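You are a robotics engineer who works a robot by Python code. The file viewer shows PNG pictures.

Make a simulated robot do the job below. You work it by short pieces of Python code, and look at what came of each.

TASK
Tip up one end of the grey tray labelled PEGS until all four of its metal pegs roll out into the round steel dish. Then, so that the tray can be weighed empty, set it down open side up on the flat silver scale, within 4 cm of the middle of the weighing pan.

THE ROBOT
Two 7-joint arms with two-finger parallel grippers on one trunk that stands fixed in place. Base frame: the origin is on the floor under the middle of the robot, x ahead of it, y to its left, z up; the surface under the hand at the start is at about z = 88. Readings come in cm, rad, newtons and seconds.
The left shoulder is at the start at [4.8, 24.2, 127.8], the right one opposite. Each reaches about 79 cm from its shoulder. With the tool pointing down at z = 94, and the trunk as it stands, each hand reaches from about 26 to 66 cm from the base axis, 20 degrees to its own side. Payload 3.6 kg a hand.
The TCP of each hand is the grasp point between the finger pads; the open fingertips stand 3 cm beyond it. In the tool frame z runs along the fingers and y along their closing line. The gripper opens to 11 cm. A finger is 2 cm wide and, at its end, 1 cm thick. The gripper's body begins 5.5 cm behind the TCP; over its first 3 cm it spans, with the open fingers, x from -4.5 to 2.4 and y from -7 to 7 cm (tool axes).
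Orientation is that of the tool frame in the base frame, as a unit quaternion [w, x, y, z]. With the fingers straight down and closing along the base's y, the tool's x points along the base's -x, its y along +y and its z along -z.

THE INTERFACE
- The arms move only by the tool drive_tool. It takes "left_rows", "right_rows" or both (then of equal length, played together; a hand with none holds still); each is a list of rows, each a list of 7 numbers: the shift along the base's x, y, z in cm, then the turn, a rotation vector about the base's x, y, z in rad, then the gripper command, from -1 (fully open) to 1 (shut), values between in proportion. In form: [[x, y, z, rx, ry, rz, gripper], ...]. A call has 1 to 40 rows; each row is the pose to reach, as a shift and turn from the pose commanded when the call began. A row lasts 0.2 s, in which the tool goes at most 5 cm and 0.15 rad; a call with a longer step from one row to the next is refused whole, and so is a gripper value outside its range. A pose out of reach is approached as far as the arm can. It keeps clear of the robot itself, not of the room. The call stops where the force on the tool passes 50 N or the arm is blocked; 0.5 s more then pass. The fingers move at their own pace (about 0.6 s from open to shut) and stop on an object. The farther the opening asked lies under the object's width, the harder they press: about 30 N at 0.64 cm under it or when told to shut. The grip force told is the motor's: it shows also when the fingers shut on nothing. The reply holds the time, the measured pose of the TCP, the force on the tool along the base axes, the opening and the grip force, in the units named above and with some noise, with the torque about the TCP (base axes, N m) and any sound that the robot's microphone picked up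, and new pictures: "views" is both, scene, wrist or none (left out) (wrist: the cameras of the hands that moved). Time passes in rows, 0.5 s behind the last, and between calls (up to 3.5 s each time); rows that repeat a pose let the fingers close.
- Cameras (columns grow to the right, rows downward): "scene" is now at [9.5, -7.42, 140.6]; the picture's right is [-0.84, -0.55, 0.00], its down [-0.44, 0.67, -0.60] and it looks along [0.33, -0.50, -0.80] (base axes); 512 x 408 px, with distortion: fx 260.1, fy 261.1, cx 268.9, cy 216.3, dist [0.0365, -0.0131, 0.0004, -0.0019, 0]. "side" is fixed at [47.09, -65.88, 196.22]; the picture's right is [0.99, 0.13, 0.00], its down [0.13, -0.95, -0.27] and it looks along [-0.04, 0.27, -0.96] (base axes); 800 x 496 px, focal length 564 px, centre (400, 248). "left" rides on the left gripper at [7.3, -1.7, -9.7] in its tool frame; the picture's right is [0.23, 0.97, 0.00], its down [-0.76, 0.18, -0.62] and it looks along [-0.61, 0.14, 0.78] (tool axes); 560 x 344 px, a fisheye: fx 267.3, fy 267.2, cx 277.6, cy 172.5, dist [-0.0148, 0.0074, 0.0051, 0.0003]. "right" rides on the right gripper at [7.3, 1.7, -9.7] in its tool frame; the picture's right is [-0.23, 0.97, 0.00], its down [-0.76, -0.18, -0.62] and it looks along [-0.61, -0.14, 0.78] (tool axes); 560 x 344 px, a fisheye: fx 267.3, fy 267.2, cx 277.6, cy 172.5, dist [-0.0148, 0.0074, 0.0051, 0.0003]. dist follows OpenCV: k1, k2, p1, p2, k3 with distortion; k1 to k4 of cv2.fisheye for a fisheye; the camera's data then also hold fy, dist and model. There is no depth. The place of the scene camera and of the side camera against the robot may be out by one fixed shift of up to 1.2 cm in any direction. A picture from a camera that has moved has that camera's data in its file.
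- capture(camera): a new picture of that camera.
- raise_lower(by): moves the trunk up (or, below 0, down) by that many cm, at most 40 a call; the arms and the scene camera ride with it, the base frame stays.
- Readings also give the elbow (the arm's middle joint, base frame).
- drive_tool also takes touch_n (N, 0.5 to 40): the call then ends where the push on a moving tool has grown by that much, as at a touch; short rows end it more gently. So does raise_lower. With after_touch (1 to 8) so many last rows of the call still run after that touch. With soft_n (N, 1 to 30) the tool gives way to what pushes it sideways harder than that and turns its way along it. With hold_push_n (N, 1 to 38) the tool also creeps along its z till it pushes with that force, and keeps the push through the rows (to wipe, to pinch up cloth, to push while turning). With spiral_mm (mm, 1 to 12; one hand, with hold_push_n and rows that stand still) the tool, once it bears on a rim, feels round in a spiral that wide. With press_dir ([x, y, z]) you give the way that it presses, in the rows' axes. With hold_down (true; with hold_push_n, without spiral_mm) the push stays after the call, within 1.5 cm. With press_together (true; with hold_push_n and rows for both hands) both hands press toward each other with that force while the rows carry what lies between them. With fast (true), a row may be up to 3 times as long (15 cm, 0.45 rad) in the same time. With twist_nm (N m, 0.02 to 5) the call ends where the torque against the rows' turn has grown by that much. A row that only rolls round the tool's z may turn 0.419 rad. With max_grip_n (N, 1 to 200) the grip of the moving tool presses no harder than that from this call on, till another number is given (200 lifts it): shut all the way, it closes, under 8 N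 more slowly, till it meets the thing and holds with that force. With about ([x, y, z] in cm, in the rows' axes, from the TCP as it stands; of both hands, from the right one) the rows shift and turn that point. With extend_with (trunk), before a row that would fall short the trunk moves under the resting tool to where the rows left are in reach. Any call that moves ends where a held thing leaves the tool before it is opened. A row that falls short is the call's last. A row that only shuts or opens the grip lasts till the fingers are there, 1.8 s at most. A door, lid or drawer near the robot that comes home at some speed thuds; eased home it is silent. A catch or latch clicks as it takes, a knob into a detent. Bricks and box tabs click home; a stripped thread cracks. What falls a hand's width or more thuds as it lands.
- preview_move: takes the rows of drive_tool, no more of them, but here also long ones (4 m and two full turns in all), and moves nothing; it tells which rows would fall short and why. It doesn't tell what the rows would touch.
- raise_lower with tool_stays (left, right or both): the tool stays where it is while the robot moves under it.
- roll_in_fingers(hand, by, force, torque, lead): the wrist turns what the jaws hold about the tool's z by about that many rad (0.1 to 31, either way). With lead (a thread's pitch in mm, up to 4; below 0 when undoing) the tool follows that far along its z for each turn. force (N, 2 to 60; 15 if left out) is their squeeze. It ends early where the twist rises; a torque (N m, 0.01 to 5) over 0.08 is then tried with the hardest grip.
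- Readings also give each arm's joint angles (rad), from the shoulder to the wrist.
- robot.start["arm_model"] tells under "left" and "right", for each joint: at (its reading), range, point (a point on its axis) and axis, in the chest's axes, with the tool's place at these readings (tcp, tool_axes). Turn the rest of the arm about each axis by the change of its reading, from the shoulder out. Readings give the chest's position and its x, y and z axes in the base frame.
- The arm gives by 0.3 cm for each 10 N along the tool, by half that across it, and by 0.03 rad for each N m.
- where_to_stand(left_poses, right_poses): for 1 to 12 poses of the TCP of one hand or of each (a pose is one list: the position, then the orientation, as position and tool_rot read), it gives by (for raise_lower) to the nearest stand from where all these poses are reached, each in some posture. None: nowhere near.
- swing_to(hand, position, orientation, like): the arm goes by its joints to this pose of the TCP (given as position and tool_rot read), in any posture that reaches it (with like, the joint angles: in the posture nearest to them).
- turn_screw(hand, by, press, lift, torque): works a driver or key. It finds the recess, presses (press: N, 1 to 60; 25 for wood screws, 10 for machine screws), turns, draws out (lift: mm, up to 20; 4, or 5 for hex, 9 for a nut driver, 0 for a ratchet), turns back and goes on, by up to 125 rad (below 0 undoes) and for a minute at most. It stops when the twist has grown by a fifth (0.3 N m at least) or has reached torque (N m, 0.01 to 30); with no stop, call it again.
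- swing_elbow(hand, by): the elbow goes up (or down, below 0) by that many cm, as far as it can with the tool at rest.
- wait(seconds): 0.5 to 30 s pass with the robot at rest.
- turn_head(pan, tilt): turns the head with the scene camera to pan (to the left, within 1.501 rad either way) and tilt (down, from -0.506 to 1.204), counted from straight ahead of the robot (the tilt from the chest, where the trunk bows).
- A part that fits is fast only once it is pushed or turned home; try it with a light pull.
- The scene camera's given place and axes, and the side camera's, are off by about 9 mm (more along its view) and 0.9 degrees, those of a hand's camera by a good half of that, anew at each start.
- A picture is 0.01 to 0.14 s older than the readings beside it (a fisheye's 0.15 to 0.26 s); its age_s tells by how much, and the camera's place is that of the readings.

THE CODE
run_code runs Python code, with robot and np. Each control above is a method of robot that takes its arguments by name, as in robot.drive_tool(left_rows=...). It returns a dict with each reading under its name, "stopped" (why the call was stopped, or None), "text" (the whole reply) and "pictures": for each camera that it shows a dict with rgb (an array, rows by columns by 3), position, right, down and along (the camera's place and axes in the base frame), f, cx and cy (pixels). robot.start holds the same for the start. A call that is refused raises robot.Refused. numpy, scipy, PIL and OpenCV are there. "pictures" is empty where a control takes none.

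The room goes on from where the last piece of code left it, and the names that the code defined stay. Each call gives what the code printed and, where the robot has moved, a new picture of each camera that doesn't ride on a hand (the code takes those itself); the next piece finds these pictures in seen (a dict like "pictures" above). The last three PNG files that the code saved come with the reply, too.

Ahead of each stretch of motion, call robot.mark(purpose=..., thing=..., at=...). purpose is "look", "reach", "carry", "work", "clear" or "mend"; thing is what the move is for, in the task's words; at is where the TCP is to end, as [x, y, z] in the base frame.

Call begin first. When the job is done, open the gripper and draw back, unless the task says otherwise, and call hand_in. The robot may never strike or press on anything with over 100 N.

Request:
begin()

```text
The code runs in /workdir/runs/start0.
clock: 0.0
left_position: [47.18, -1.73, 131.2]
left_tool_rot: [0.0, 0.0, 1.0, 0.0]
left_wrist_force: [0.2, -0.1, 0.2]
left_moment: [0.02, 0.04, 0.02]
left_finger_gap: 10.99
left_gripper_force: 0.0
left_joint angles: [2.175, 0.021, -1.641, 1.079, 2.847, -2.204, 1.869]
left_elbow: [31.86, 21.82, 143.7]
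right_position: [30.93, -48.14, 130.03]
right_tool_rot: [0.0, 0.0, 1.0, -0.001]
right_wrist_force: [-0.5, -0.8, -0.3]
right_moment: [0.01, 0.0, -0.03]
right_finger_gap: 11.01
right_gripper_force: 0.0
right_joint angles: [0.372, 2.244, -0.159, 1.829, 2.861, -1.922, 0.728]
right_elbow: [2.06, -48.81, 146.91]
trunk travel left (down, up): [-39.3, 37.0]
chest position: [2.87, 0.01, 128.09]
chest axes: [[0.997, 0.0, -0.0776], [0.0, 1.0, 0.0002], [0.0776, -0.0002, 0.997]]
head pan, tilt: [-0.99, 0.932]
at 0 s; pictures: scene, side
```

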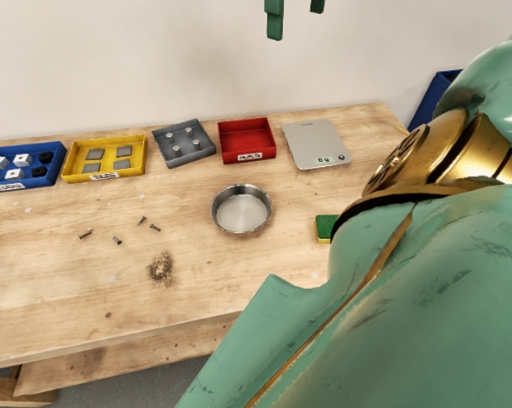

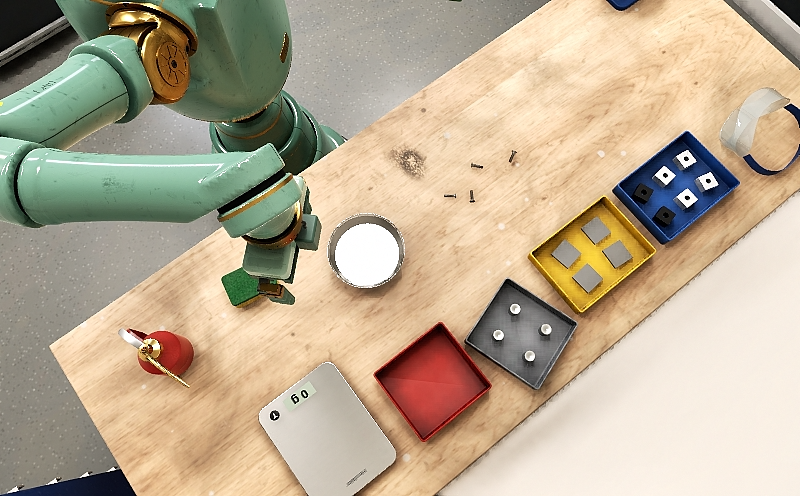

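```python
from PIL import Image
import cv2
S=robot.start
print(S.keys())
for k,v in S['pictures'].items():
    print(k,{a:b for a,b in v.items() if a!='rgb'})
print(S['arm_model'])
def save(rgb,name,box=None,s=1):
    im=Image.fromarray(np.asarray(rgb).astype(np.uint8))
    if box: im=im.crop(box)
    if s!=1: im=im.resize((int(im.width*s),int(im.height*s)),Image.BICUBIC)
    im.save(name)
save(S['pictures']['side']['rgb'],'a.png',(440,250,620,410),6)
save(S['pictures']['scene']['rgb'],'b.png',(130,100,290,250),6)
r=robot.capture(camera='right')
print({a:b for a,b in r['pictures']['right'].items() if a!='rgb'})
save(r['pictures']['right']['rgb'],'c.png',None,2)
```

```text
dict_keys(['stopped', 'text', 'clock', 'left_position', 'left_tool_rot', 'left_wrist_force', 'left_moment', 'left_finger_gap', 'left_gripper_force', 'left_joint angles', 'left_elbow', 'right_position', 'right_tool_rot', 'right_wrist_force', 'right_moment', 'right_finger_gap', 'right_gripper_force', 'right_joint angles', 'right_elbow', 'trunk travel left (down, up)', 'chest position', 'chest axes', 'head pan, tilt', 'pictures', 'arm_model'])
scene {'position': array([  9.5 ,  -7.42, 140.6 ]), 'right': array([-8.356e-01, -5.494e-01,  2.000e-04]), 'down': array([-0.4414,  0.6711, -0.5957]), 'along': array([ 0.3271, -0.4978, -0.8032]), 'f': 260.1, 'cx': 268.9, 'cy': 216.3, 'fy': 261.1, 'dist': array([ 0.0365, -0.0131,  0.0004, -0.0019,  0.    ]), 'model': 'radial', 'age_s': 0.023}
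right {'position': array([ 23.6 , -46.39, 139.69]), 'right': array([ 2.283e-01,  9.736e-01, -1.000e-04]), 'down': array([ 0.7609, -0.1784,  0.6239]), 'along': array([ 0.6074, -0.1425, -0.7815]), 'f': 267.3, 'cx': 277.6, 'cy': 172.5, 'fy': 267.2, 'dist': array([-0.0148,  0.0074,  0.0051,  0.0003]), 'model': 'fisheye', 'age_s': 0.178}
left {'position': array([ 39.98,  -3.42, 140.84]), 'right': array([-0.2277,  0.9738, -0.    ]), 'down': array([0.7618, 0.1782, 0.6228]), 'along': array([ 0.6064,  0.1419, -0.7824]), 'f': 267.3, 'cx': 277.6, 'cy': 172.5, 'fy': 267.2, 'dist': array([-0.0148,  0.0074,  0.0051,  0.0003]), 'model': 'fisheye', 'age_s': 0.256}
side {'position': array([ 47.09, -65.88, 196.22]), 'right': array([0.991 , 0.1337, 0.    ]), 'down': array([ 0.1287, -0.9532, -0.2735]), 'along': array([-0.0366,  0.271 , -0.9619]), 'f': 564.5, 'cx': 400.0, 'cy': 248.0, 'age_s': 0.094}
{'left': {'at': [2.17503, 0.02059, -1.64078, 1.07861, 2.84593, -2.204, 1.86872], 'range': [[-1.15192, 2.96706], [-0.40143, 2.56563], [-2.56563, 2.56563], [0.03491, 2.51327], [-2.86234, 2.86234], [-2.86234, 2.86234], [-3.00197, 3.00197]], 'point': [[1.95, 17.4, 0.02], [1.95, 24.2, 0.02], [9.65, 24.39, 5.34], [27.78, 21.94, 17.62], [33.85, 15.35, 21.25], [42.44, -1.67, 25.72], [42.87, -1.67, 20.23]], 'axis': [[0.0, -1.0, 0.0002], [-0.5685, 0.0002, 0.8227], [-0.8225, -0.0207, -0.5684], [0.5659, 0.0697, -0.8215], [-0.4385, 0.8692, -0.2284], [-0.8643, 0.2535, 0.4344], [-0.0775, 0.0001, 0.997]], 'slides': [False, False, False, False, False, False, False], 'tcp': [43.92, -1.67, 6.78], 'tool_axes': [[-0.997, -0.0009, -0.0775], [-0.0009, 1.0, -0.0002], [0.0775, -0.0001, -0.997]]}, 'right': {'at': [0.37106, 2.24484, -0.15848, 1.8298, 2.8599, -1.92178, 0.72728], 'range': [[-1.15192, 2.96706], [-0.40143, 2.56563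], [-2.56563, 2.56563], [0.03491, 2.51327], [-2.86234, 2.86234], [-2.86234, 2.86234], [-3.00197, 3.00197]], 'point': [[1.95, -17.34, 0.03], [1.95, -24.14, 0.03], [-0.17, -31.45, 5.47], [-2.31, -48.8, 18.89], [6.9, -50.11, 21.51], [26.31, -48.05, 23.2], [26.74, -48.06, 17.72]], 'axis': [[0.0, -1.0, 0.0002], [-0.9318, -0.0001, -0.363], [-0.2266, -0.7811, 0.5818], [-0.1329, 0.6166, 0.776], [0.9907, 0.1049, 0.0864], [0.6129, -0.6482, -0.4519], [0.0794, -0.0016, -0.9968]], 'slides': [False, False, False, False, False, False, False], 'tcp': [27.81, -48.09, 4.26], 'tool_axes': [[-0.9968, 0.0009, -0.0794], [0.001, 1.0, -0.0015], [0.0794, -0.0016, -0.9968]]}}
{'position': array([ 23.6 , -46.39, 139.69]), 'right': array([ 2.283e-01,  9.736e-01, -1.000e-04]), 'down': array([ 0.7609, -0.1784,  0.6239]), 'along': array([ 0.6074, -0.1425, -0.7815]), 'f': 267.3, 'cx': 277.6, 'cy': 172.5, 'fy': 267.2, 'dist': array([-0.0148,  0.0074,  0.0051,  0.0003]), 'model': 'fisheye', 'age_s': 0.178}
at 0 s; pictures: a.png, b.png, c.png
```

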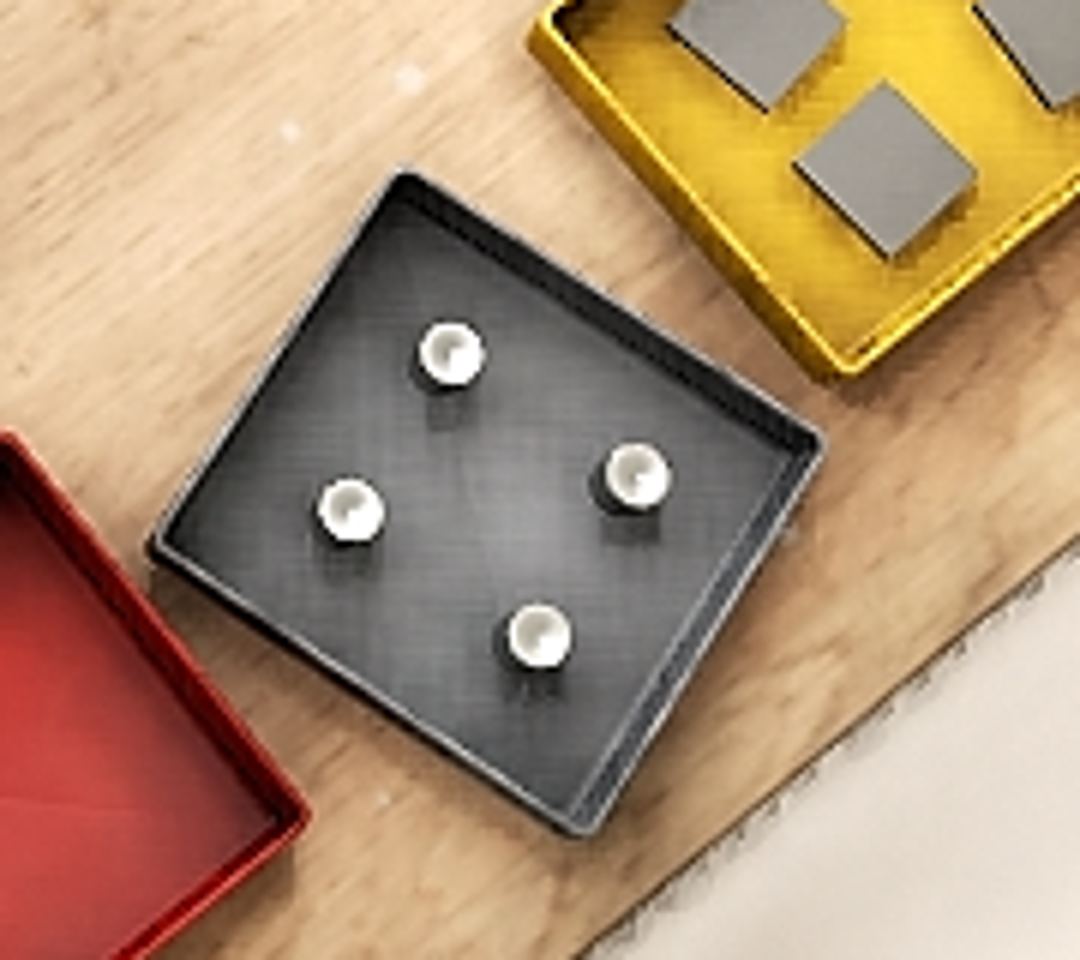

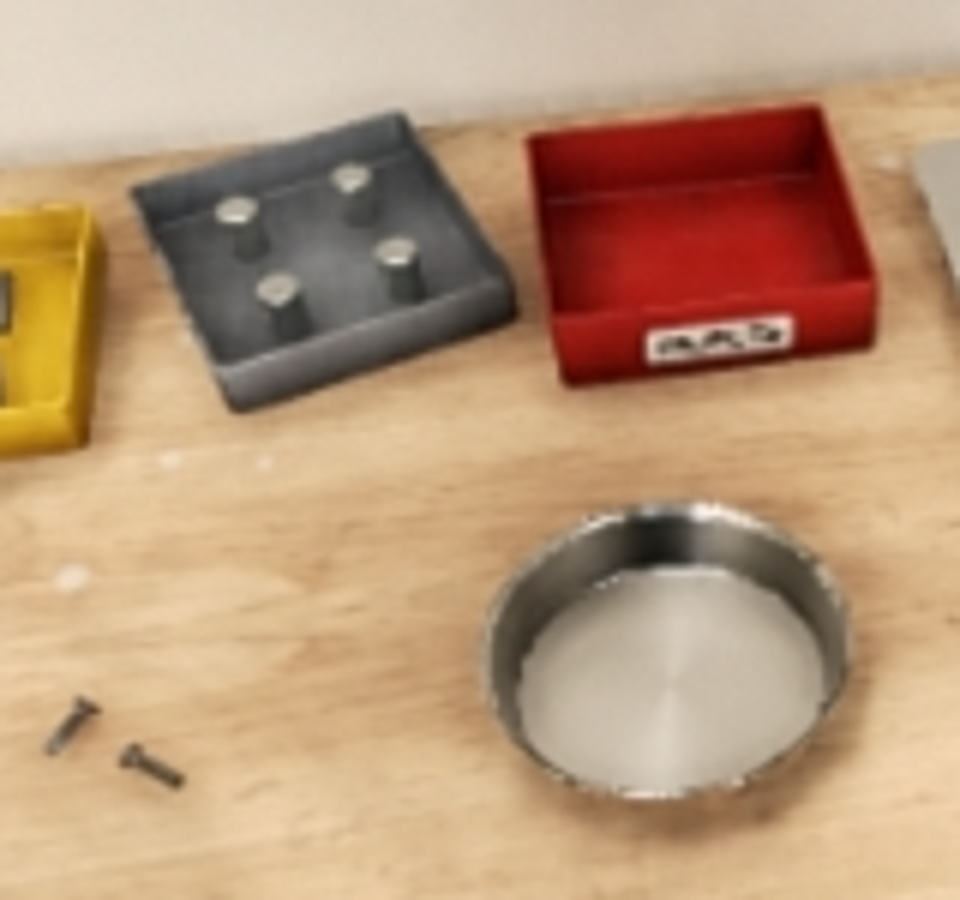

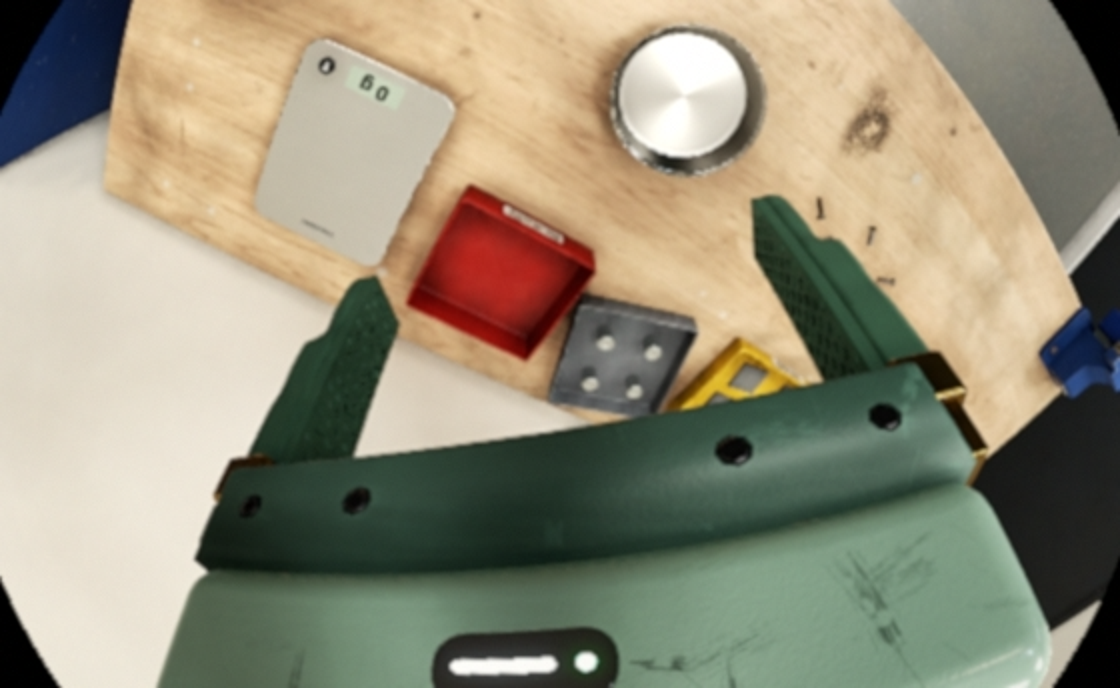

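```python
def ray(c,u,v):
    f=c['f'];fy=c.get('fy',f)
    K=np.array([[f,0,c['cx']],[0,fy,c['cy']],[0,0,1.]])
    p=np.array([[[u,v]]],float)
    m=c.get('model')
    if m=='fisheye': x,y=cv2.fisheye.undistortPoints(p,K,np.array(c['dist'],float))[0,0]
    elif m=='radial': x,y=cv2.undistortPoints(p,K,np.array(c['dist'],float))[0,0]
    else: x,y=(u-c['cx'])/f,(v-c['cy'])/fy
    d=x*np.array(c['right'])+y*np.array(c['down'])+np.array(c['along'])
    return np.array(c['position'],float),d/np.linalg.norm(d)
def onz(c,u,v,z):
    o,d=ray(c,u,v);return o+d*(z-o[2])/d[2]
def proj(c,P):
    P=np.atleast_2d(np.array(P,float))-c['position']
    X=np.stack([P@c['right'],P@c['down'],P@c['along']],1)
    f=c['f'];fy=c.get('fy',f)
    K=np.array([[f,0,c['cx']],[0,fy,c['cy']],[0,0,1.]])
    m=c.get('model')
    if m=='fisheye': return cv2.fisheye.projectPoints(X[None],np.zeros(3),np.zeros(3),K,np.array(c['dist'],float))[0].reshape(-1,2)
    return cv2.projectPoints(X,np.zeros(3),np.zeros(3),K,np.array(c['dist'],float) if m=='radial' else None)[0].reshape(-1,2)
def tri(obs):
    A=np.zeros((3,3));b=np.zeros(3);R=[]
    for c,u,v in obs:
        o,d=ray(c,u,v);M=np.eye(3)-np.outer(d,d);A+=M;b+=M@o;R.append((o,M))
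    p=np.linalg.solve(A,b)
    return p,[round(float(np.linalg.norm(M@(p-o))),2) for o,M in R]
np.set_printoptions(precision=2,suppress=True,linewidth=150)
sd=S['pictures']['side'];sc=S['pictures']['scene'];rc=r['pictures']['right']
def A(u,v):return (sd,440+u/6-.5,250+v/6-.5)
def B(u,v):return (sc,130+u/6-.5,100+v/6-.5)
def C(u,v):return (rc,u/2-.5,v/2-.5)
pts={'nearL':(A(402,171),B(220,372),C(696,319)),'nearR':(A(153,543),B(510,278),C(583,297)),'farR':(A(583,835),B(402,112),C(549,402)),'farL':(A(826,440),B(130,188)),
'p1':(A(452,354),B(278,288),C(654,352)),'p2':(A(351,511),B(396,251),C(605,342)),'p3':(A(637,476),B(238,210),C(635,391)),'p4':(A(540,636),B(351,176),C(590,383))}
for k,o in pts.items():
    print(k,tri(o),tri(o[:2]))
l=robot.capture(camera='left')['pictures']['left']
save(l['rgb'],'c.png',None,2)
save(sd['rgb'],'a.png',(240,190,500,496),4)
save(sc['rgb'],'b.png',(200,100,380,250),6)
```

```text
nearL (array([ 63.97, -38.71,  89.56]), [0.45, 1.08, 1.31]) (array([ 64.42, -38.93,  90.27]), [0.39, 0.39])
nearR (array([ 57.37, -51.52,  89.71]), [0.51, 0.82, 1.03]) (array([ 57.75, -51.83,  90.16]), [0.37, 0.37])
farR (array([ 71.36, -58.79,  90.27]), [0.32, 0.43, 0.47]) (array([ 71.45, -58.94,  90.54]), [0.27, 0.27])
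farL (array([ 78.11, -45.93,  90.72]), [0.3, 0.3]) (array([ 78.11, -45.93,  90.72]), [0.3, 0.3])
p1 (array([ 66.25, -44.46,  90.2 ]), [0.44, 0.52, 0.57]) (array([ 66.43, -44.69,  90.41]), [0.36, 0.36])
p2 (array([ 63.53, -49.92,  90.06]), [0.32, 0.55, 0.55]) (array([ 63.7 , -50.06,  90.36]), [0.33, 0.33])
p3 (array([ 72.22, -47.61,  90.27]), [0.38, 0.54, 0.63]) (array([ 72.38, -47.82,  90.59]), [0.31, 0.31])
p4 (array([ 69.58, -53.  ,  90.18]), [0.32, 0.54, 0.62]) (array([ 69.73, -53.17,  90.54]), [0.27, 0.27])
at 0 s; pictures: c.png, a.png, b.png
```

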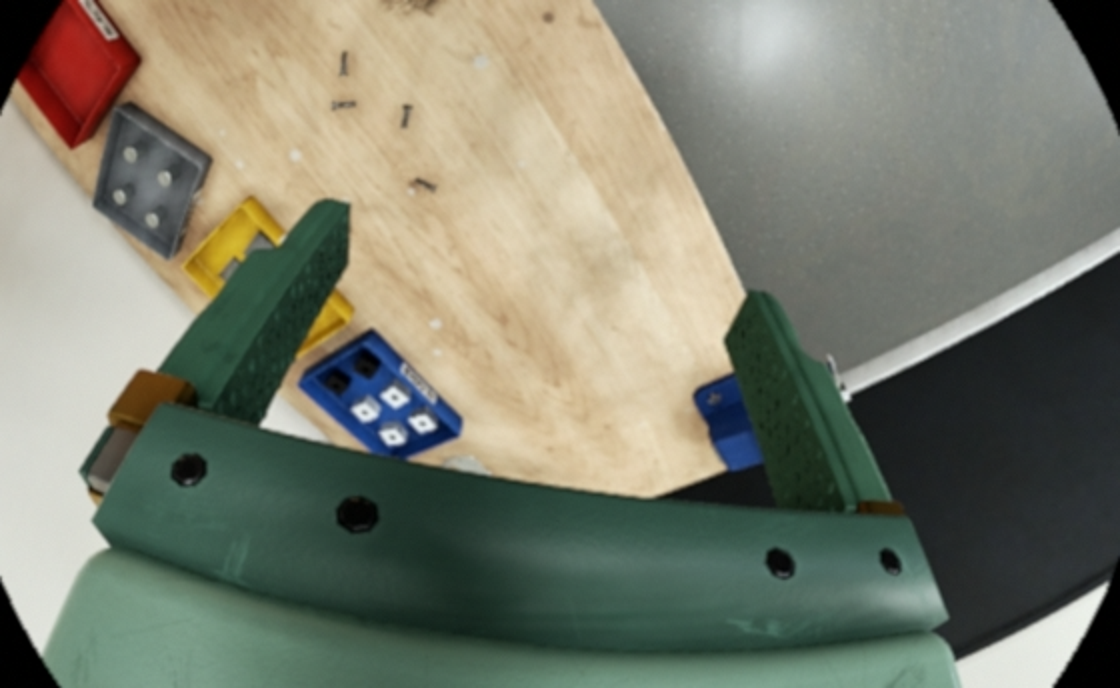

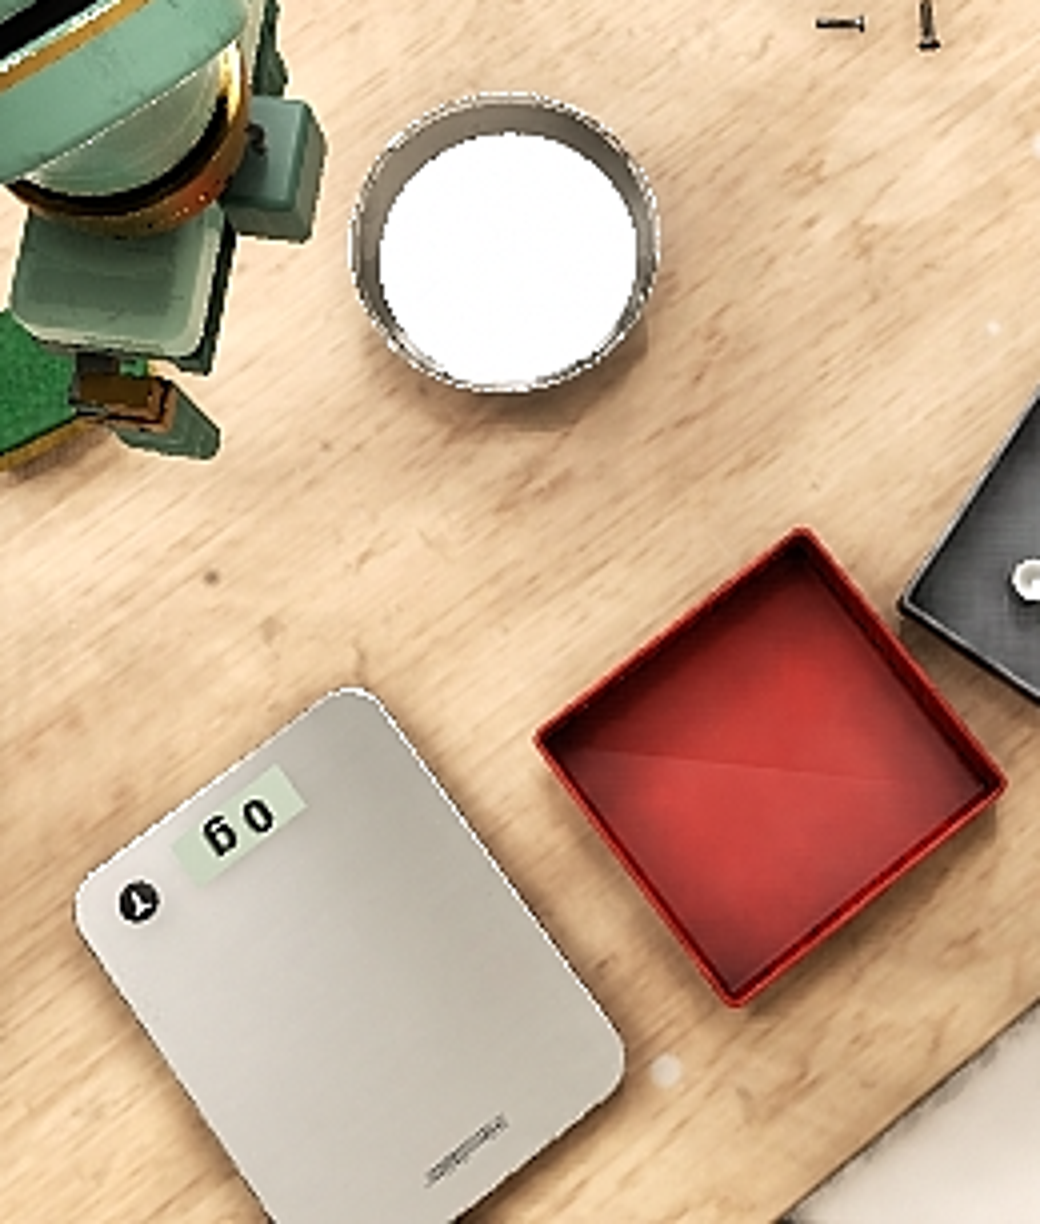

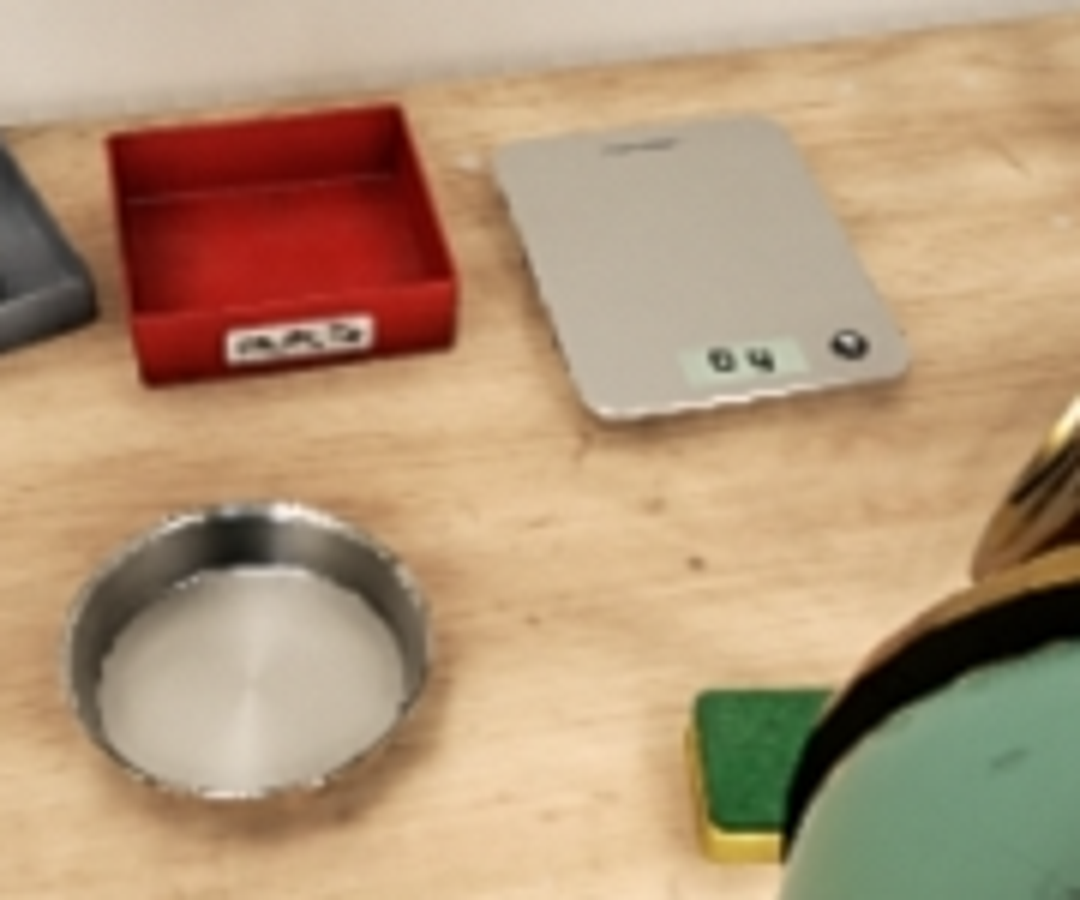

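```python
def avg(cam,n=6):
    ps=[robot.capture(camera=cam)['pictures'][cam] for _ in range(n)]
    c=dict(ps[0]);c['rgb']=np.mean([p['rgb'].astype(float) for p in ps],0)
    for k in ['position','right','down','along']: c[k]=np.mean([p[k] for p in ps],0)
    return c
sd0=avg('side');sc0=avg('scene');rc0=avg('right');lc0=avg('left')
save(lc0['rgb'],'a.png',(0,0,240,240),5)
save(rc0['rgb'],'b.png',(190,0,460,220),5)
save(sc0['rgb'],'c.png',(50,105,290,260),5)
```

```text
at 0 s; pictures: a.png, b.png, c.png
```

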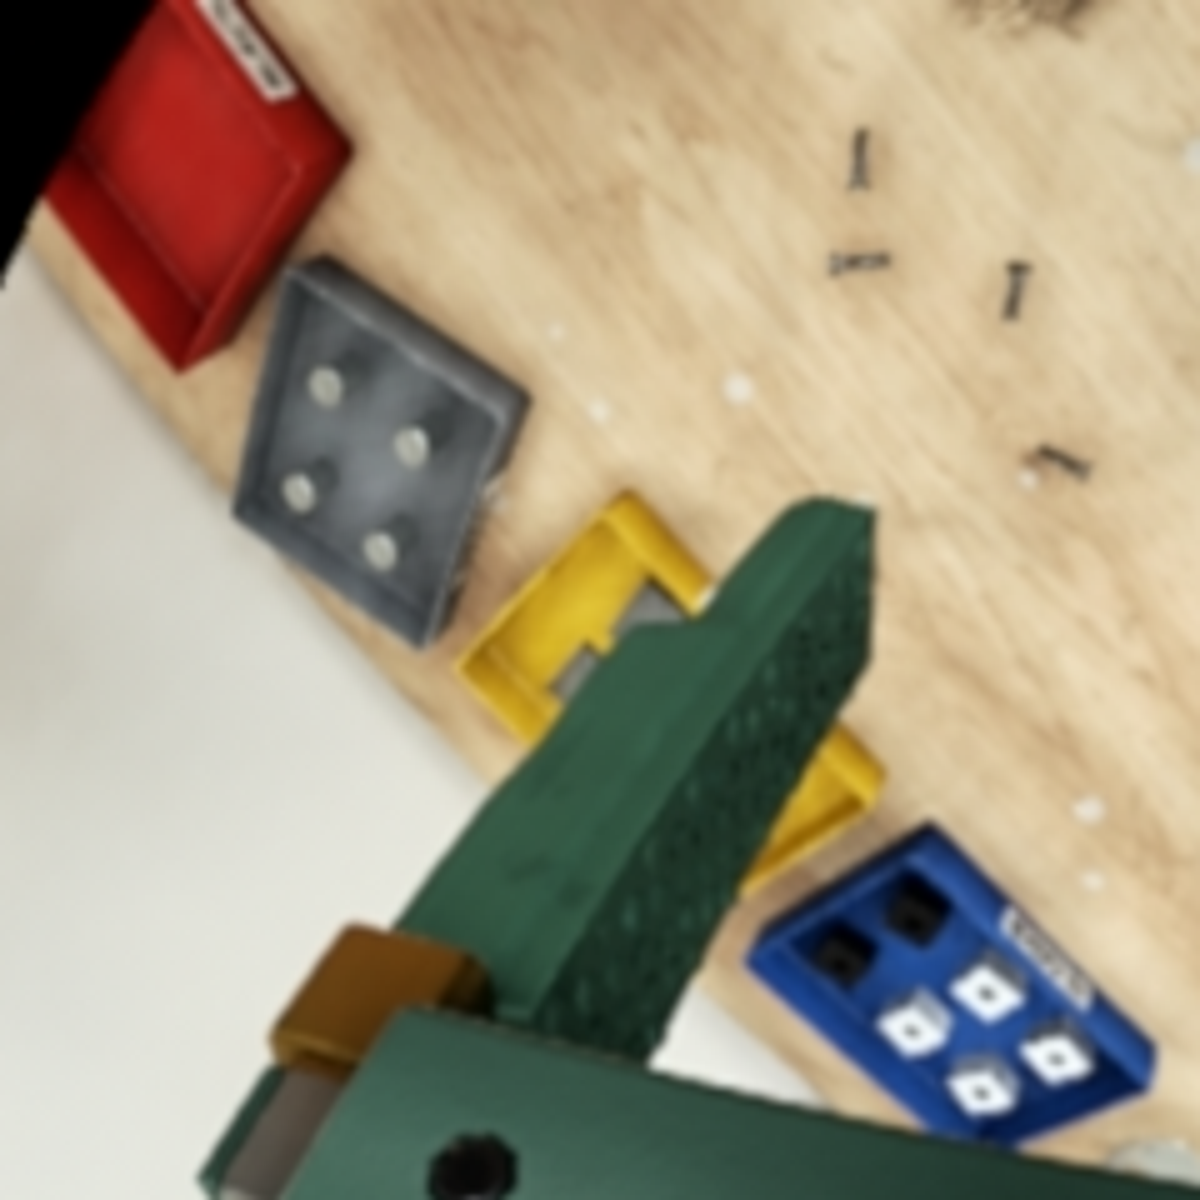

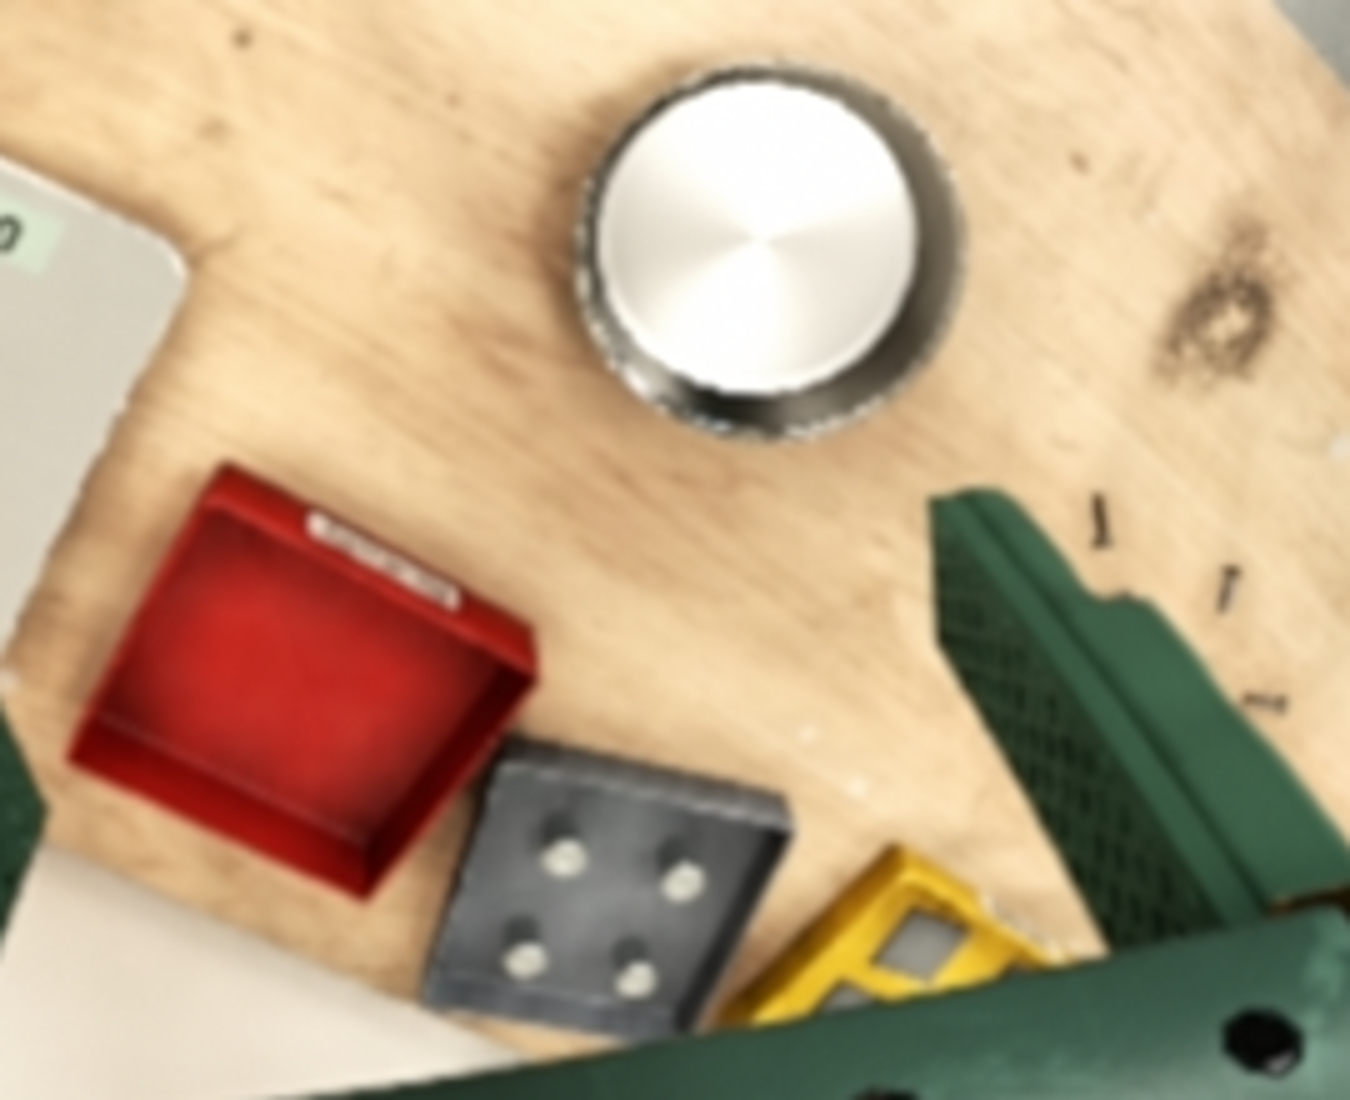

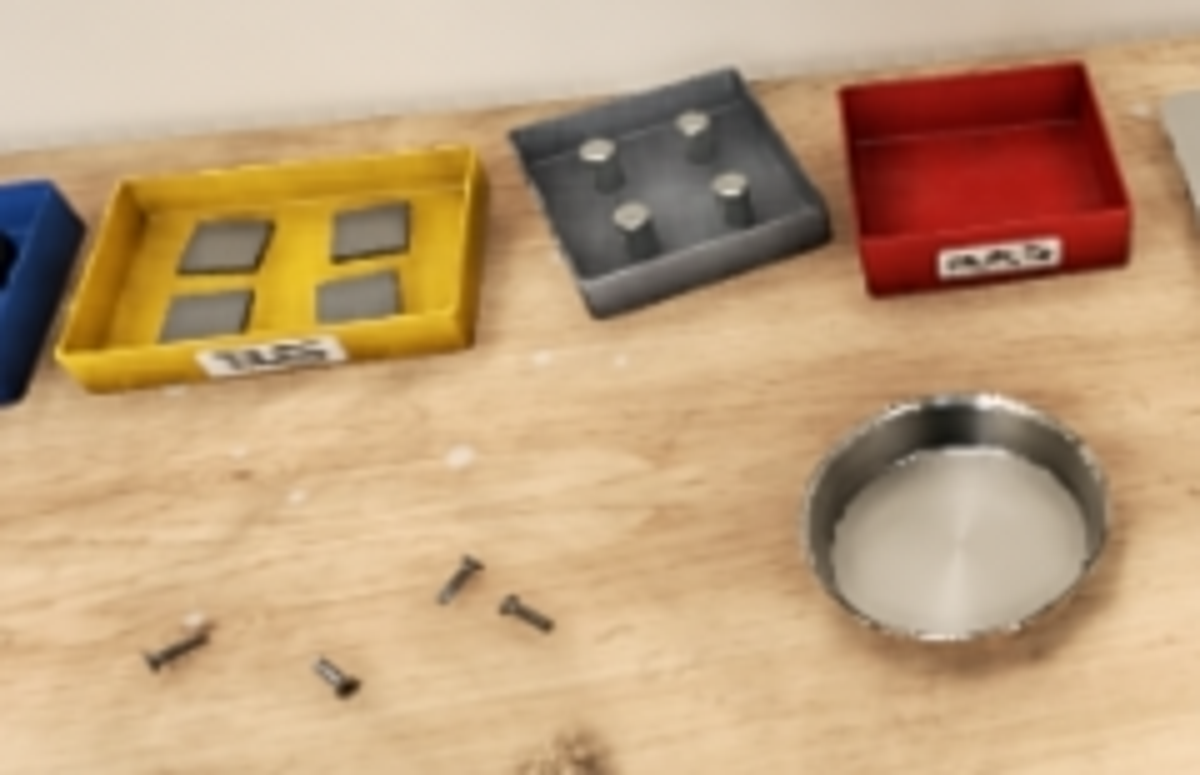

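```python
save(sd0['rgb'],'a.png',(420,130,740,330),4)
save(rc0['rgb'],'b.png',(110,0,290,160),6)
save(sd0['rgb'],'c.png',(455,268,590,400),8)
```

```text
at 0 s; pictures: a.png, b.png, c.png
```

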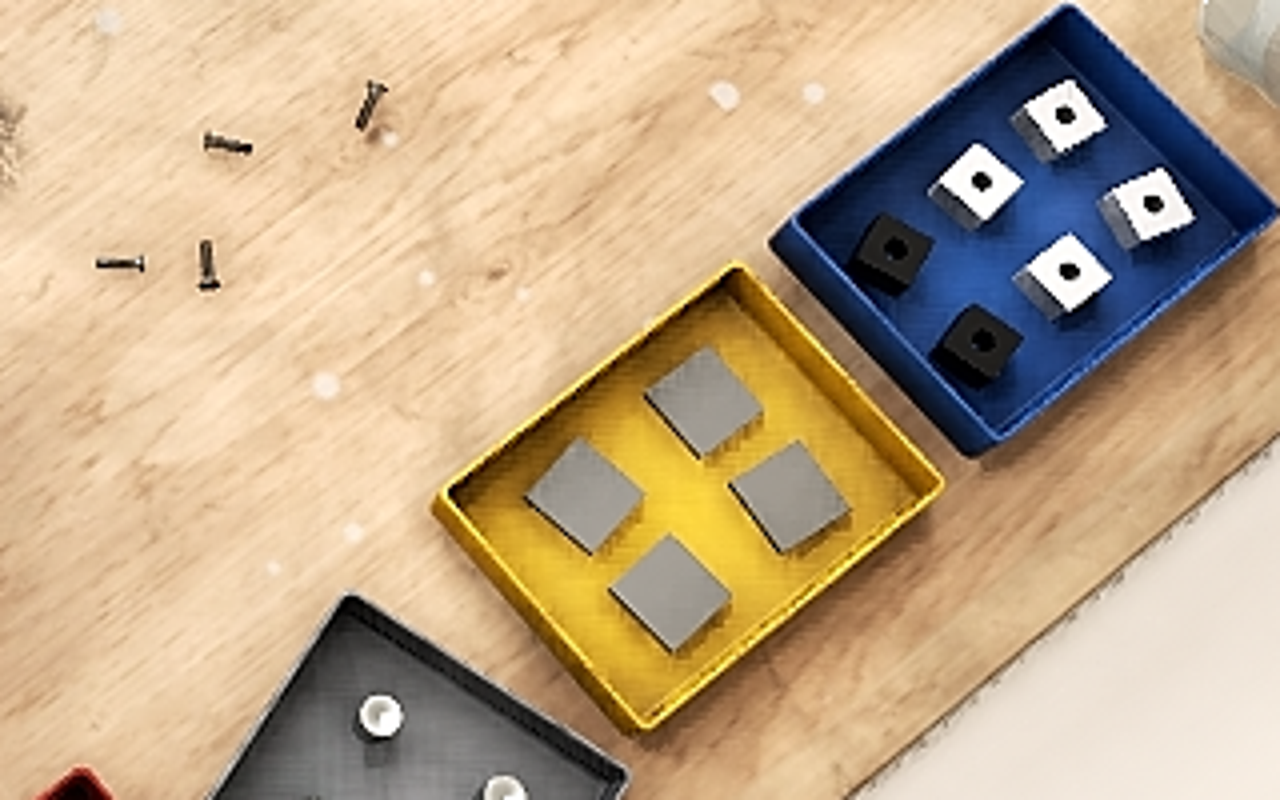

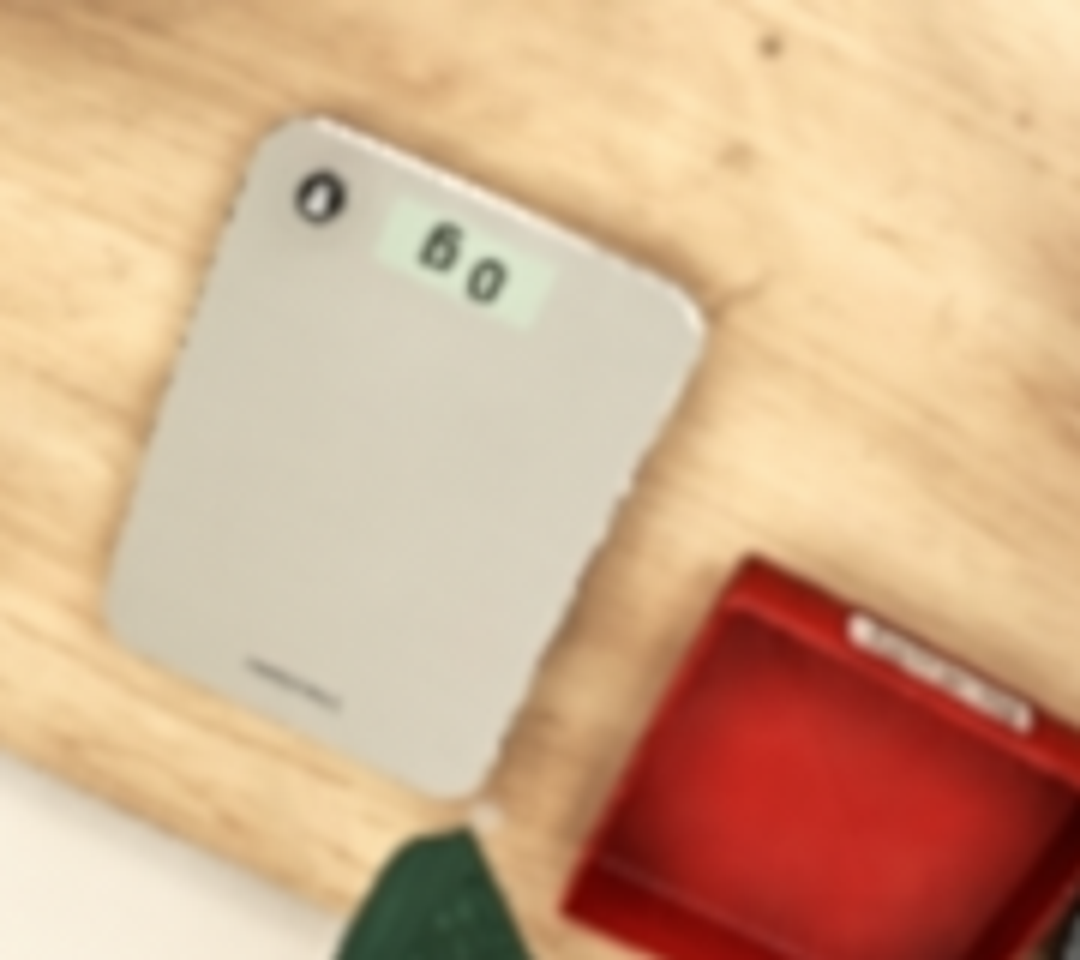

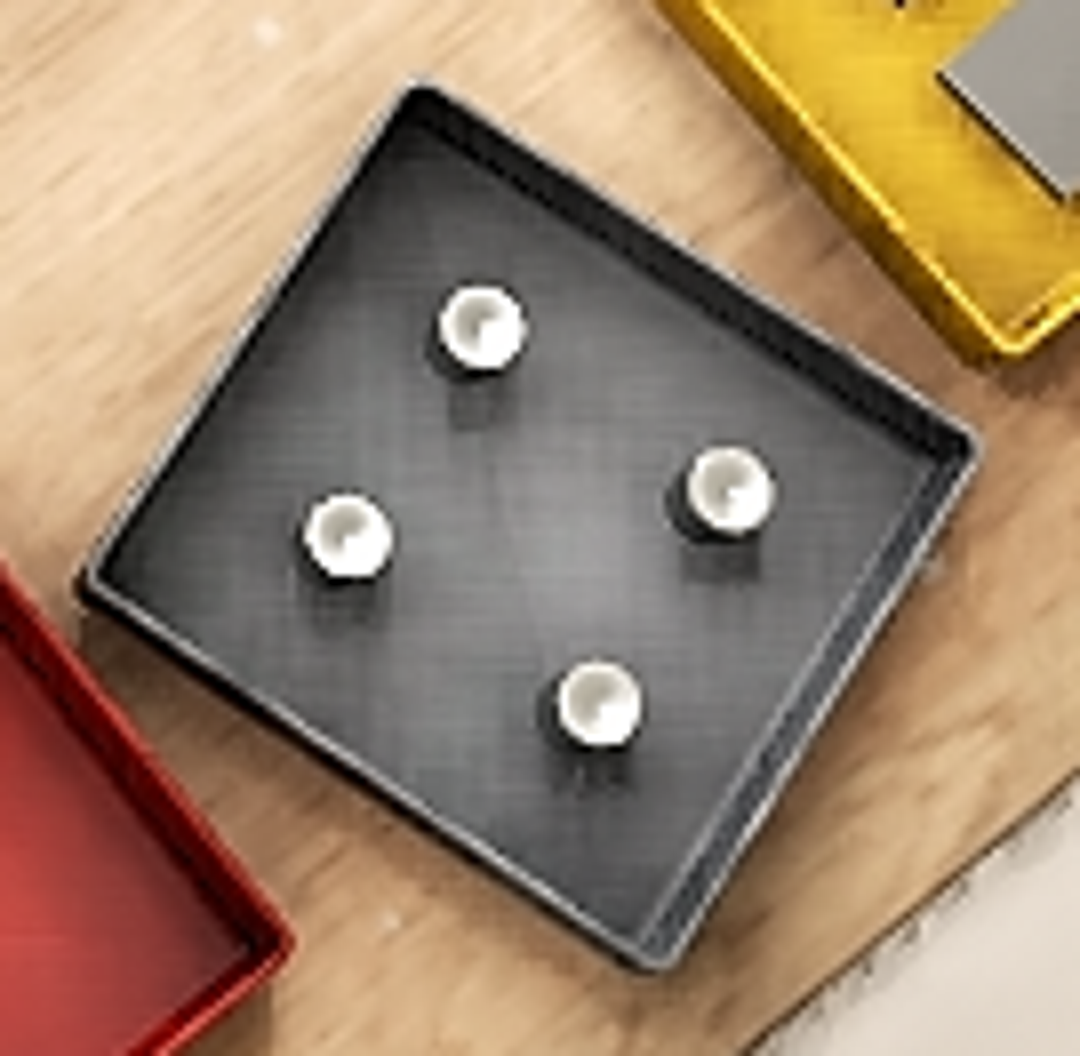

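```python
from scipy.spatial.transform import Rotation as Ro
from scipy.optimize import least_squares
def mk(name,x0,y0,s): return lambda u,v:(name,x0+u/s-.5,y0+v/s-.5)
D1=mk('sd',420,130,4);D2=mk('sd',455,268,8);D3=mk('sd',240,190,4)
L1=mk('lc',0,0,5);R1=mk('rc',190,0,5);R2=mk('rc',110,0,6);C1=mk('sc',50,105,5);C2=mk('sc',200,100,6);C3=mk('sc',130,100,6)
OB={
'p1':[D2(482,327),L1(411,445),R1(682,881),C1(632,215)],
'p2':[D2(348,535),L1(325,386),R1(564,858),C1(730,184)],
'p3':[D2(730,489),L1(380,551),R1(636,978),C1(597,150)],
'p4':[D2(600,703),L1(298,492),R1(526,959),C1(692,121)],
'nL':[D2(416,78),L1(503,417),R1(789,826),C1(584,284)],
'nR':[D2(84,579),L1(291,272),R1(497,762),C1(823,207)],
'fR':[D2(662,972),L1(236,514),R1(422,1004),C1(734,68)],
'fL':[D2(982,441),L1(424,648),C1(510,132)],
't_nLb':[L1(530,399),R1(783,797),C1(597,319)],
't_nRb':[L1(324,256),C1(830,240)],
't_s1':[D1(326,385),L1(738,388),C1(459,457)],
't_s2':[D1(353,532),L1(599,409),R1(856,786),C1(541,358)],
't_s3':[D1(274,568),L1(557,331),R1(808,735),C1(620,360)],
't_s4':[D1(725,96),L1(1089,808)],
't_s5':[D1(814,93),L1(1092,880)],
't_s6':[D1(390,138),L1(1028,479),C1(194,621)],
't_s7':[D3(667,1071),R2(485,818),C2(468,161)],
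't_k':[D3(211,577),R2(770,46),C2(696,563)],
'sw1':[D1(121,263),L1(860,160),R1(1101,521),C1(527,614)],
'sw2':[D1(208,265),L1(860,263),C1(459,580)],
'sw3':[D1(228,144),L1(1015,290),R1(1228,588),C1(335,677)],
'btn':[D3(139,902),R2(321,197),C2(849,345)],
'zero':[D3(258,816),R2(487,281),C2(721,359)],
'logo':[D3(467,1150),R2(293,684),C2(639,147)],
'rnL':[D3(803,528),R1(537,676),C2(133,319)],
'rnR':[D3(534,740),R1(207,501),C2(455,279)],
'rfR':[D3(735,1008),R1(68,757),C2(399,104)],
'rfL':[D3(1006,787),R1(366,900),C2(107,136),L1(181,373)],
'yfR':[D1(646,728),L1(457,665),C1(472,146)],
'n1':[D1(981,181),L1(987,993)],'n2':[D1(1065,116),L1(1057,1058)],'n3':[D1(1069,271),L1(911,1029)],'n4':[D1(1154,204),L1(981,1093)],
'dishc':[D3(508,258),R1(760,242),C1(961,546)],
}
base={'sd':sd0,'sc':sc0,'rc':rc0,'lc':lc0}
def adj(c,x):
    # x in camera axes
    M=np.array([c['right'],c['down'],c['along']]).T
    U,_,Vt=np.linalg.svd(M);M=U@Vt
    d=dict(c);d['position']=c['position']+M@x[:3]
    M2=M@Ro.from_rotvec(x[3:]).as_matrix()
    d['right'],d['down'],d['along']=M2.T
    return d
grp={'sd':0,'sc':1,'rc':2,'lc':3}
def BA():
    names=list(OB)
    P0=np.array([tri([(base[n],u,v) for n,u,v in OB[k]])[0] for k in names])
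    sig=np.array([[.8,.8,1,.01,.01,.01]]*2+[[.3,.3,.4,.006,.006,.006]]*2)
    idx={n:[(i,u,v) for i,k in enumerate(names) for m,u,v in OB[k] if m==n] for n in base}
    def res(x):
        cx=x[:24].reshape(4,6);zt=x[24];P=x[25:].reshape(-1,3);out=[(cx/sig).ravel()]
        for n in base:
            a=np.array(idx[n]);c=adj(base[n],cx[grp[n]])
            out.append(((proj(c,P[a[:,0].astype(int)])-a[:,1:])/.4).ravel())
        out.append([(P[i,2]-zt)/.05 for i,k in enumerate(names) if k.startswith('t_')])
        out.append([(zt-88)/.5])
        return np.concatenate(out)
    s=least_squares(res,np.r_[np.zeros(24),88,P0.ravel()],loss='soft_l1',f_scale=2)
    cx=s.x[:24].reshape(4,6)
    print('cost',s.cost,'zt',s.x[24]);print(np.c_[cx[:,:3],np.degrees(cx[:,3:])])
    return cx,dict(zip(names,s.x[25:].reshape(-1,3)))
CX,PT=BA()
for k,v in PT.items():print(k,v)
cams={n:adj(base[n],CX[grp[n]]) for n in base}
for a,b in [('nL','nR'),('nR','fR'),('fR','fL'),('fL','nL')]:
    d=PT[b]-PT[a];print(a,b,np.linalg.norm(d),np.degrees(np.arctan2(d[1],d[0])))
```

```text
cost 28.595813042879705 zt 87.91613454135985
[[ 0.17 -0.    0.55  0.38 -0.28  0.5 ]
 [ 0.3  -0.99 -0.07 -0.71  0.37 -0.42]
 [-0.02 -0.05 -0.33 -0.2  -0.13  0.14]
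 [ 0.04  0.03  0.3  -0.29  0.15 -0.33]]
p1 [ 65.46 -44.45  90.74]
p2 [ 62.72 -49.74  90.79]
p3 [ 71.45 -47.53  90.74]
p4 [ 68.72 -52.82  90.78]
nL [ 63.51 -38.75  90.63]
nR [ 56.87 -51.52  90.6 ]
fR [ 70.6  -58.6   90.57]
fL [ 77.14 -45.72  90.66]
t_nLb [ 63.72 -38.8   87.93]
t_nRb [ 57.12 -51.6   87.92]
t_s1 [ 62.05 -27.49  87.92]
t_s2 [ 63.94 -34.93  87.91]
t_s3 [ 60.26 -37.22  87.92]
t_s4 [81.43 -9.02 87.91]
t_s5 [86.02 -8.34 87.92]
t_s6 [ 64.3  -13.63  87.92]
t_s7 [ 48.56 -73.32  87.91]
t_k [ 24.25 -54.11  87.91]
sw1 [ 51.17 -22.39  88.38]
sw2 [ 55.56 -21.96  88.28]
sw3 [ 55.89 -15.15  88.28]
btn [ 24.03 -69.11  89.69]
zero [ 28.72 -64.71  89.72]
logo [ 40.26 -77.54  89.59]
rnL [ 51.81 -48.96  92.25]
rnR [ 40.92 -59.88  92.22]
rfR [ 51.1  -70.07  92.01]
rfL [ 62.03 -59.25  92.05]
yfR [ 77.76 -43.52  90.74]
n1 [ 93.7  -13.29  90.  ]
n2 [98.   -9.08 89.9 ]
n3 [ 97.98 -17.69  90.03]
n4 [102.3  -13.47  90.02]
dishc [ 36.2  -36.92  88.94]
nL nR 14.39204152650422 -117.49606128946631
nR fR 15.44997651916156 -27.27712137646045
fR fL 14.444052893377489 63.08381761980907
fL nL 15.304071093620186 152.9159502540088
at 0 s; pictures: none, as the robot has not moved
```

```python
def fitcirc(obs,x0):
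    def res(x):
        out=[]
        for n,u,v in obs:
            p=onz(cams[n],u,v,x[2]);out.append(np.linalg.norm(p[:2]-x[:2])-x[3])
        return out
    s=least_squares(res,x0);return s.x,np.round(s.fun,2)
rim=[D3(349,245),D3(660,240),D3(505,92),D3(505,393),R1(577,250),R1(967,250),R1(770,60),R1(775,441),C1(803,525),C1(1110,505),C1(965,394),C1(945,642)]
print(fitcirc(rim,[36,-37,92,7]))
bot=[D3(380,258),D3(637,258),D3(510,133),R1(600,235),R1(918,235),R1(760,81),R1(752,394),C1(833,555),C1(1088,530),C1(965,447)]
print(fitcirc(bot,[36,-37,88,6]))
def oz(o,z): return onz(cams[o[0]],o[1],o[2],z)
edges={'near':[D3(100,872),D3(325,696),R2(340,122),R2(670,282)],'left':[D3(385,712),D3(615,1035),R2(700,350),R2(492,772)],'far':[D3(605,1093),D3(450,1217),R2(425,792),R2(130,648)],'right':[D3(85,945),D3(275,1218),R2(255,160),R2(107,590)]}
for k,v in edges.items(): print(k,[oz(o,89.65)[:2] for o in v])
ea=np.array([1,-1,0])/2**.5;eb=np.array([1,1,0])/2**.5
for k,v in edges.items(): print(k,[np.round([oz(o,89.65)@ea,oz(o,89.65)@eb],2) for o in v])
for o in [D3(775,1222),D3(1038,1000),D1(845,798),D1(1278,438)]:
    p=oz(o,87.92);print('wall',p,p@ea)
for u,v in [(50,346),(222,228),(548,2),(160,352),(243,286)]:
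    p=onz(cams['sd'],u,v,87.92);print(p,p@ea,p@eb)
```

```text
(array([ 36.14, -36.89,  91.93,   7.42]), array([-0.02,  0.05,  0.06,  0.08, -0.1 ,  0.02, -0.02,  0.01, -0.19, -0.02,  0.05,  0.07]))
(array([ 36.15, -36.86,  89.2 ,   6.32]), array([-0.06,  0.03, -0.04, -0.1 ,  0.05,  0.04,  0.1 , -0.09,  0.11, -0.04]))
near [array([ 22.04, -68.04]), array([ 30.85, -59.03]), array([ 21.9 , -67.61]), array([ 30.67, -59.01])]
left [array([ 33.72, -59.39]), array([ 46.07, -71.99]), array([ 33.14, -58.77]), array([ 45.97, -71.4 ])]
far [array([ 45.95, -74.43]), array([ 39.93, -80.3 ]), array([ 46.03, -74.35]), array([ 36.68, -83.56])]
right [array([ 21.98, -71.23]), array([ 32.39, -81.31]), array([ 21.93, -70.87]), array([ 34.19, -83.33])]
near [array([ 63.7 , -32.53]), array([ 63.56, -19.92]), array([ 63.29, -32.32]), array([ 63.41, -20.04])]
left [array([ 65.84, -18.15]), array([ 83.48, -18.32]), array([ 64.99, -18.13]), array([ 82.99, -17.98])]
far [array([ 85.12, -20.14]), array([ 85.02, -28.54]), array([ 85.12, -20.03]), array([ 85.02, -33.15])]
right [array([ 65.91, -34.83]), array([ 80.4 , -34.59]), array([ 65.62, -34.61]), array([ 83.1 , -34.74])]
wall [ 54.06 -78.91  87.92] 94.02281853326994
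wall [ 64.82 -68.18  87.92] 94.04561960946052
wall [ 88.11 -45.1   87.92] 94.1925691337477
wall [109.17 -24.39  87.92] 94.43877308268085
[-21.07 -62.19  87.92] 29.074993732638497 -58.87314602505681
[  6.39 -34.95  87.92] 29.232259677628726 -20.19453812309905
[68.5  27.32 87.92] 29.113653712848393 67.75553600055522
[  0.02 -60.65  87.92] 42.895229598913716 -42.87354629893931
[ 13.03 -46.14  87.92] 41.841286581210056 -23.41238330634834
at 0 s; pictures: none, as the robot has not moved
```

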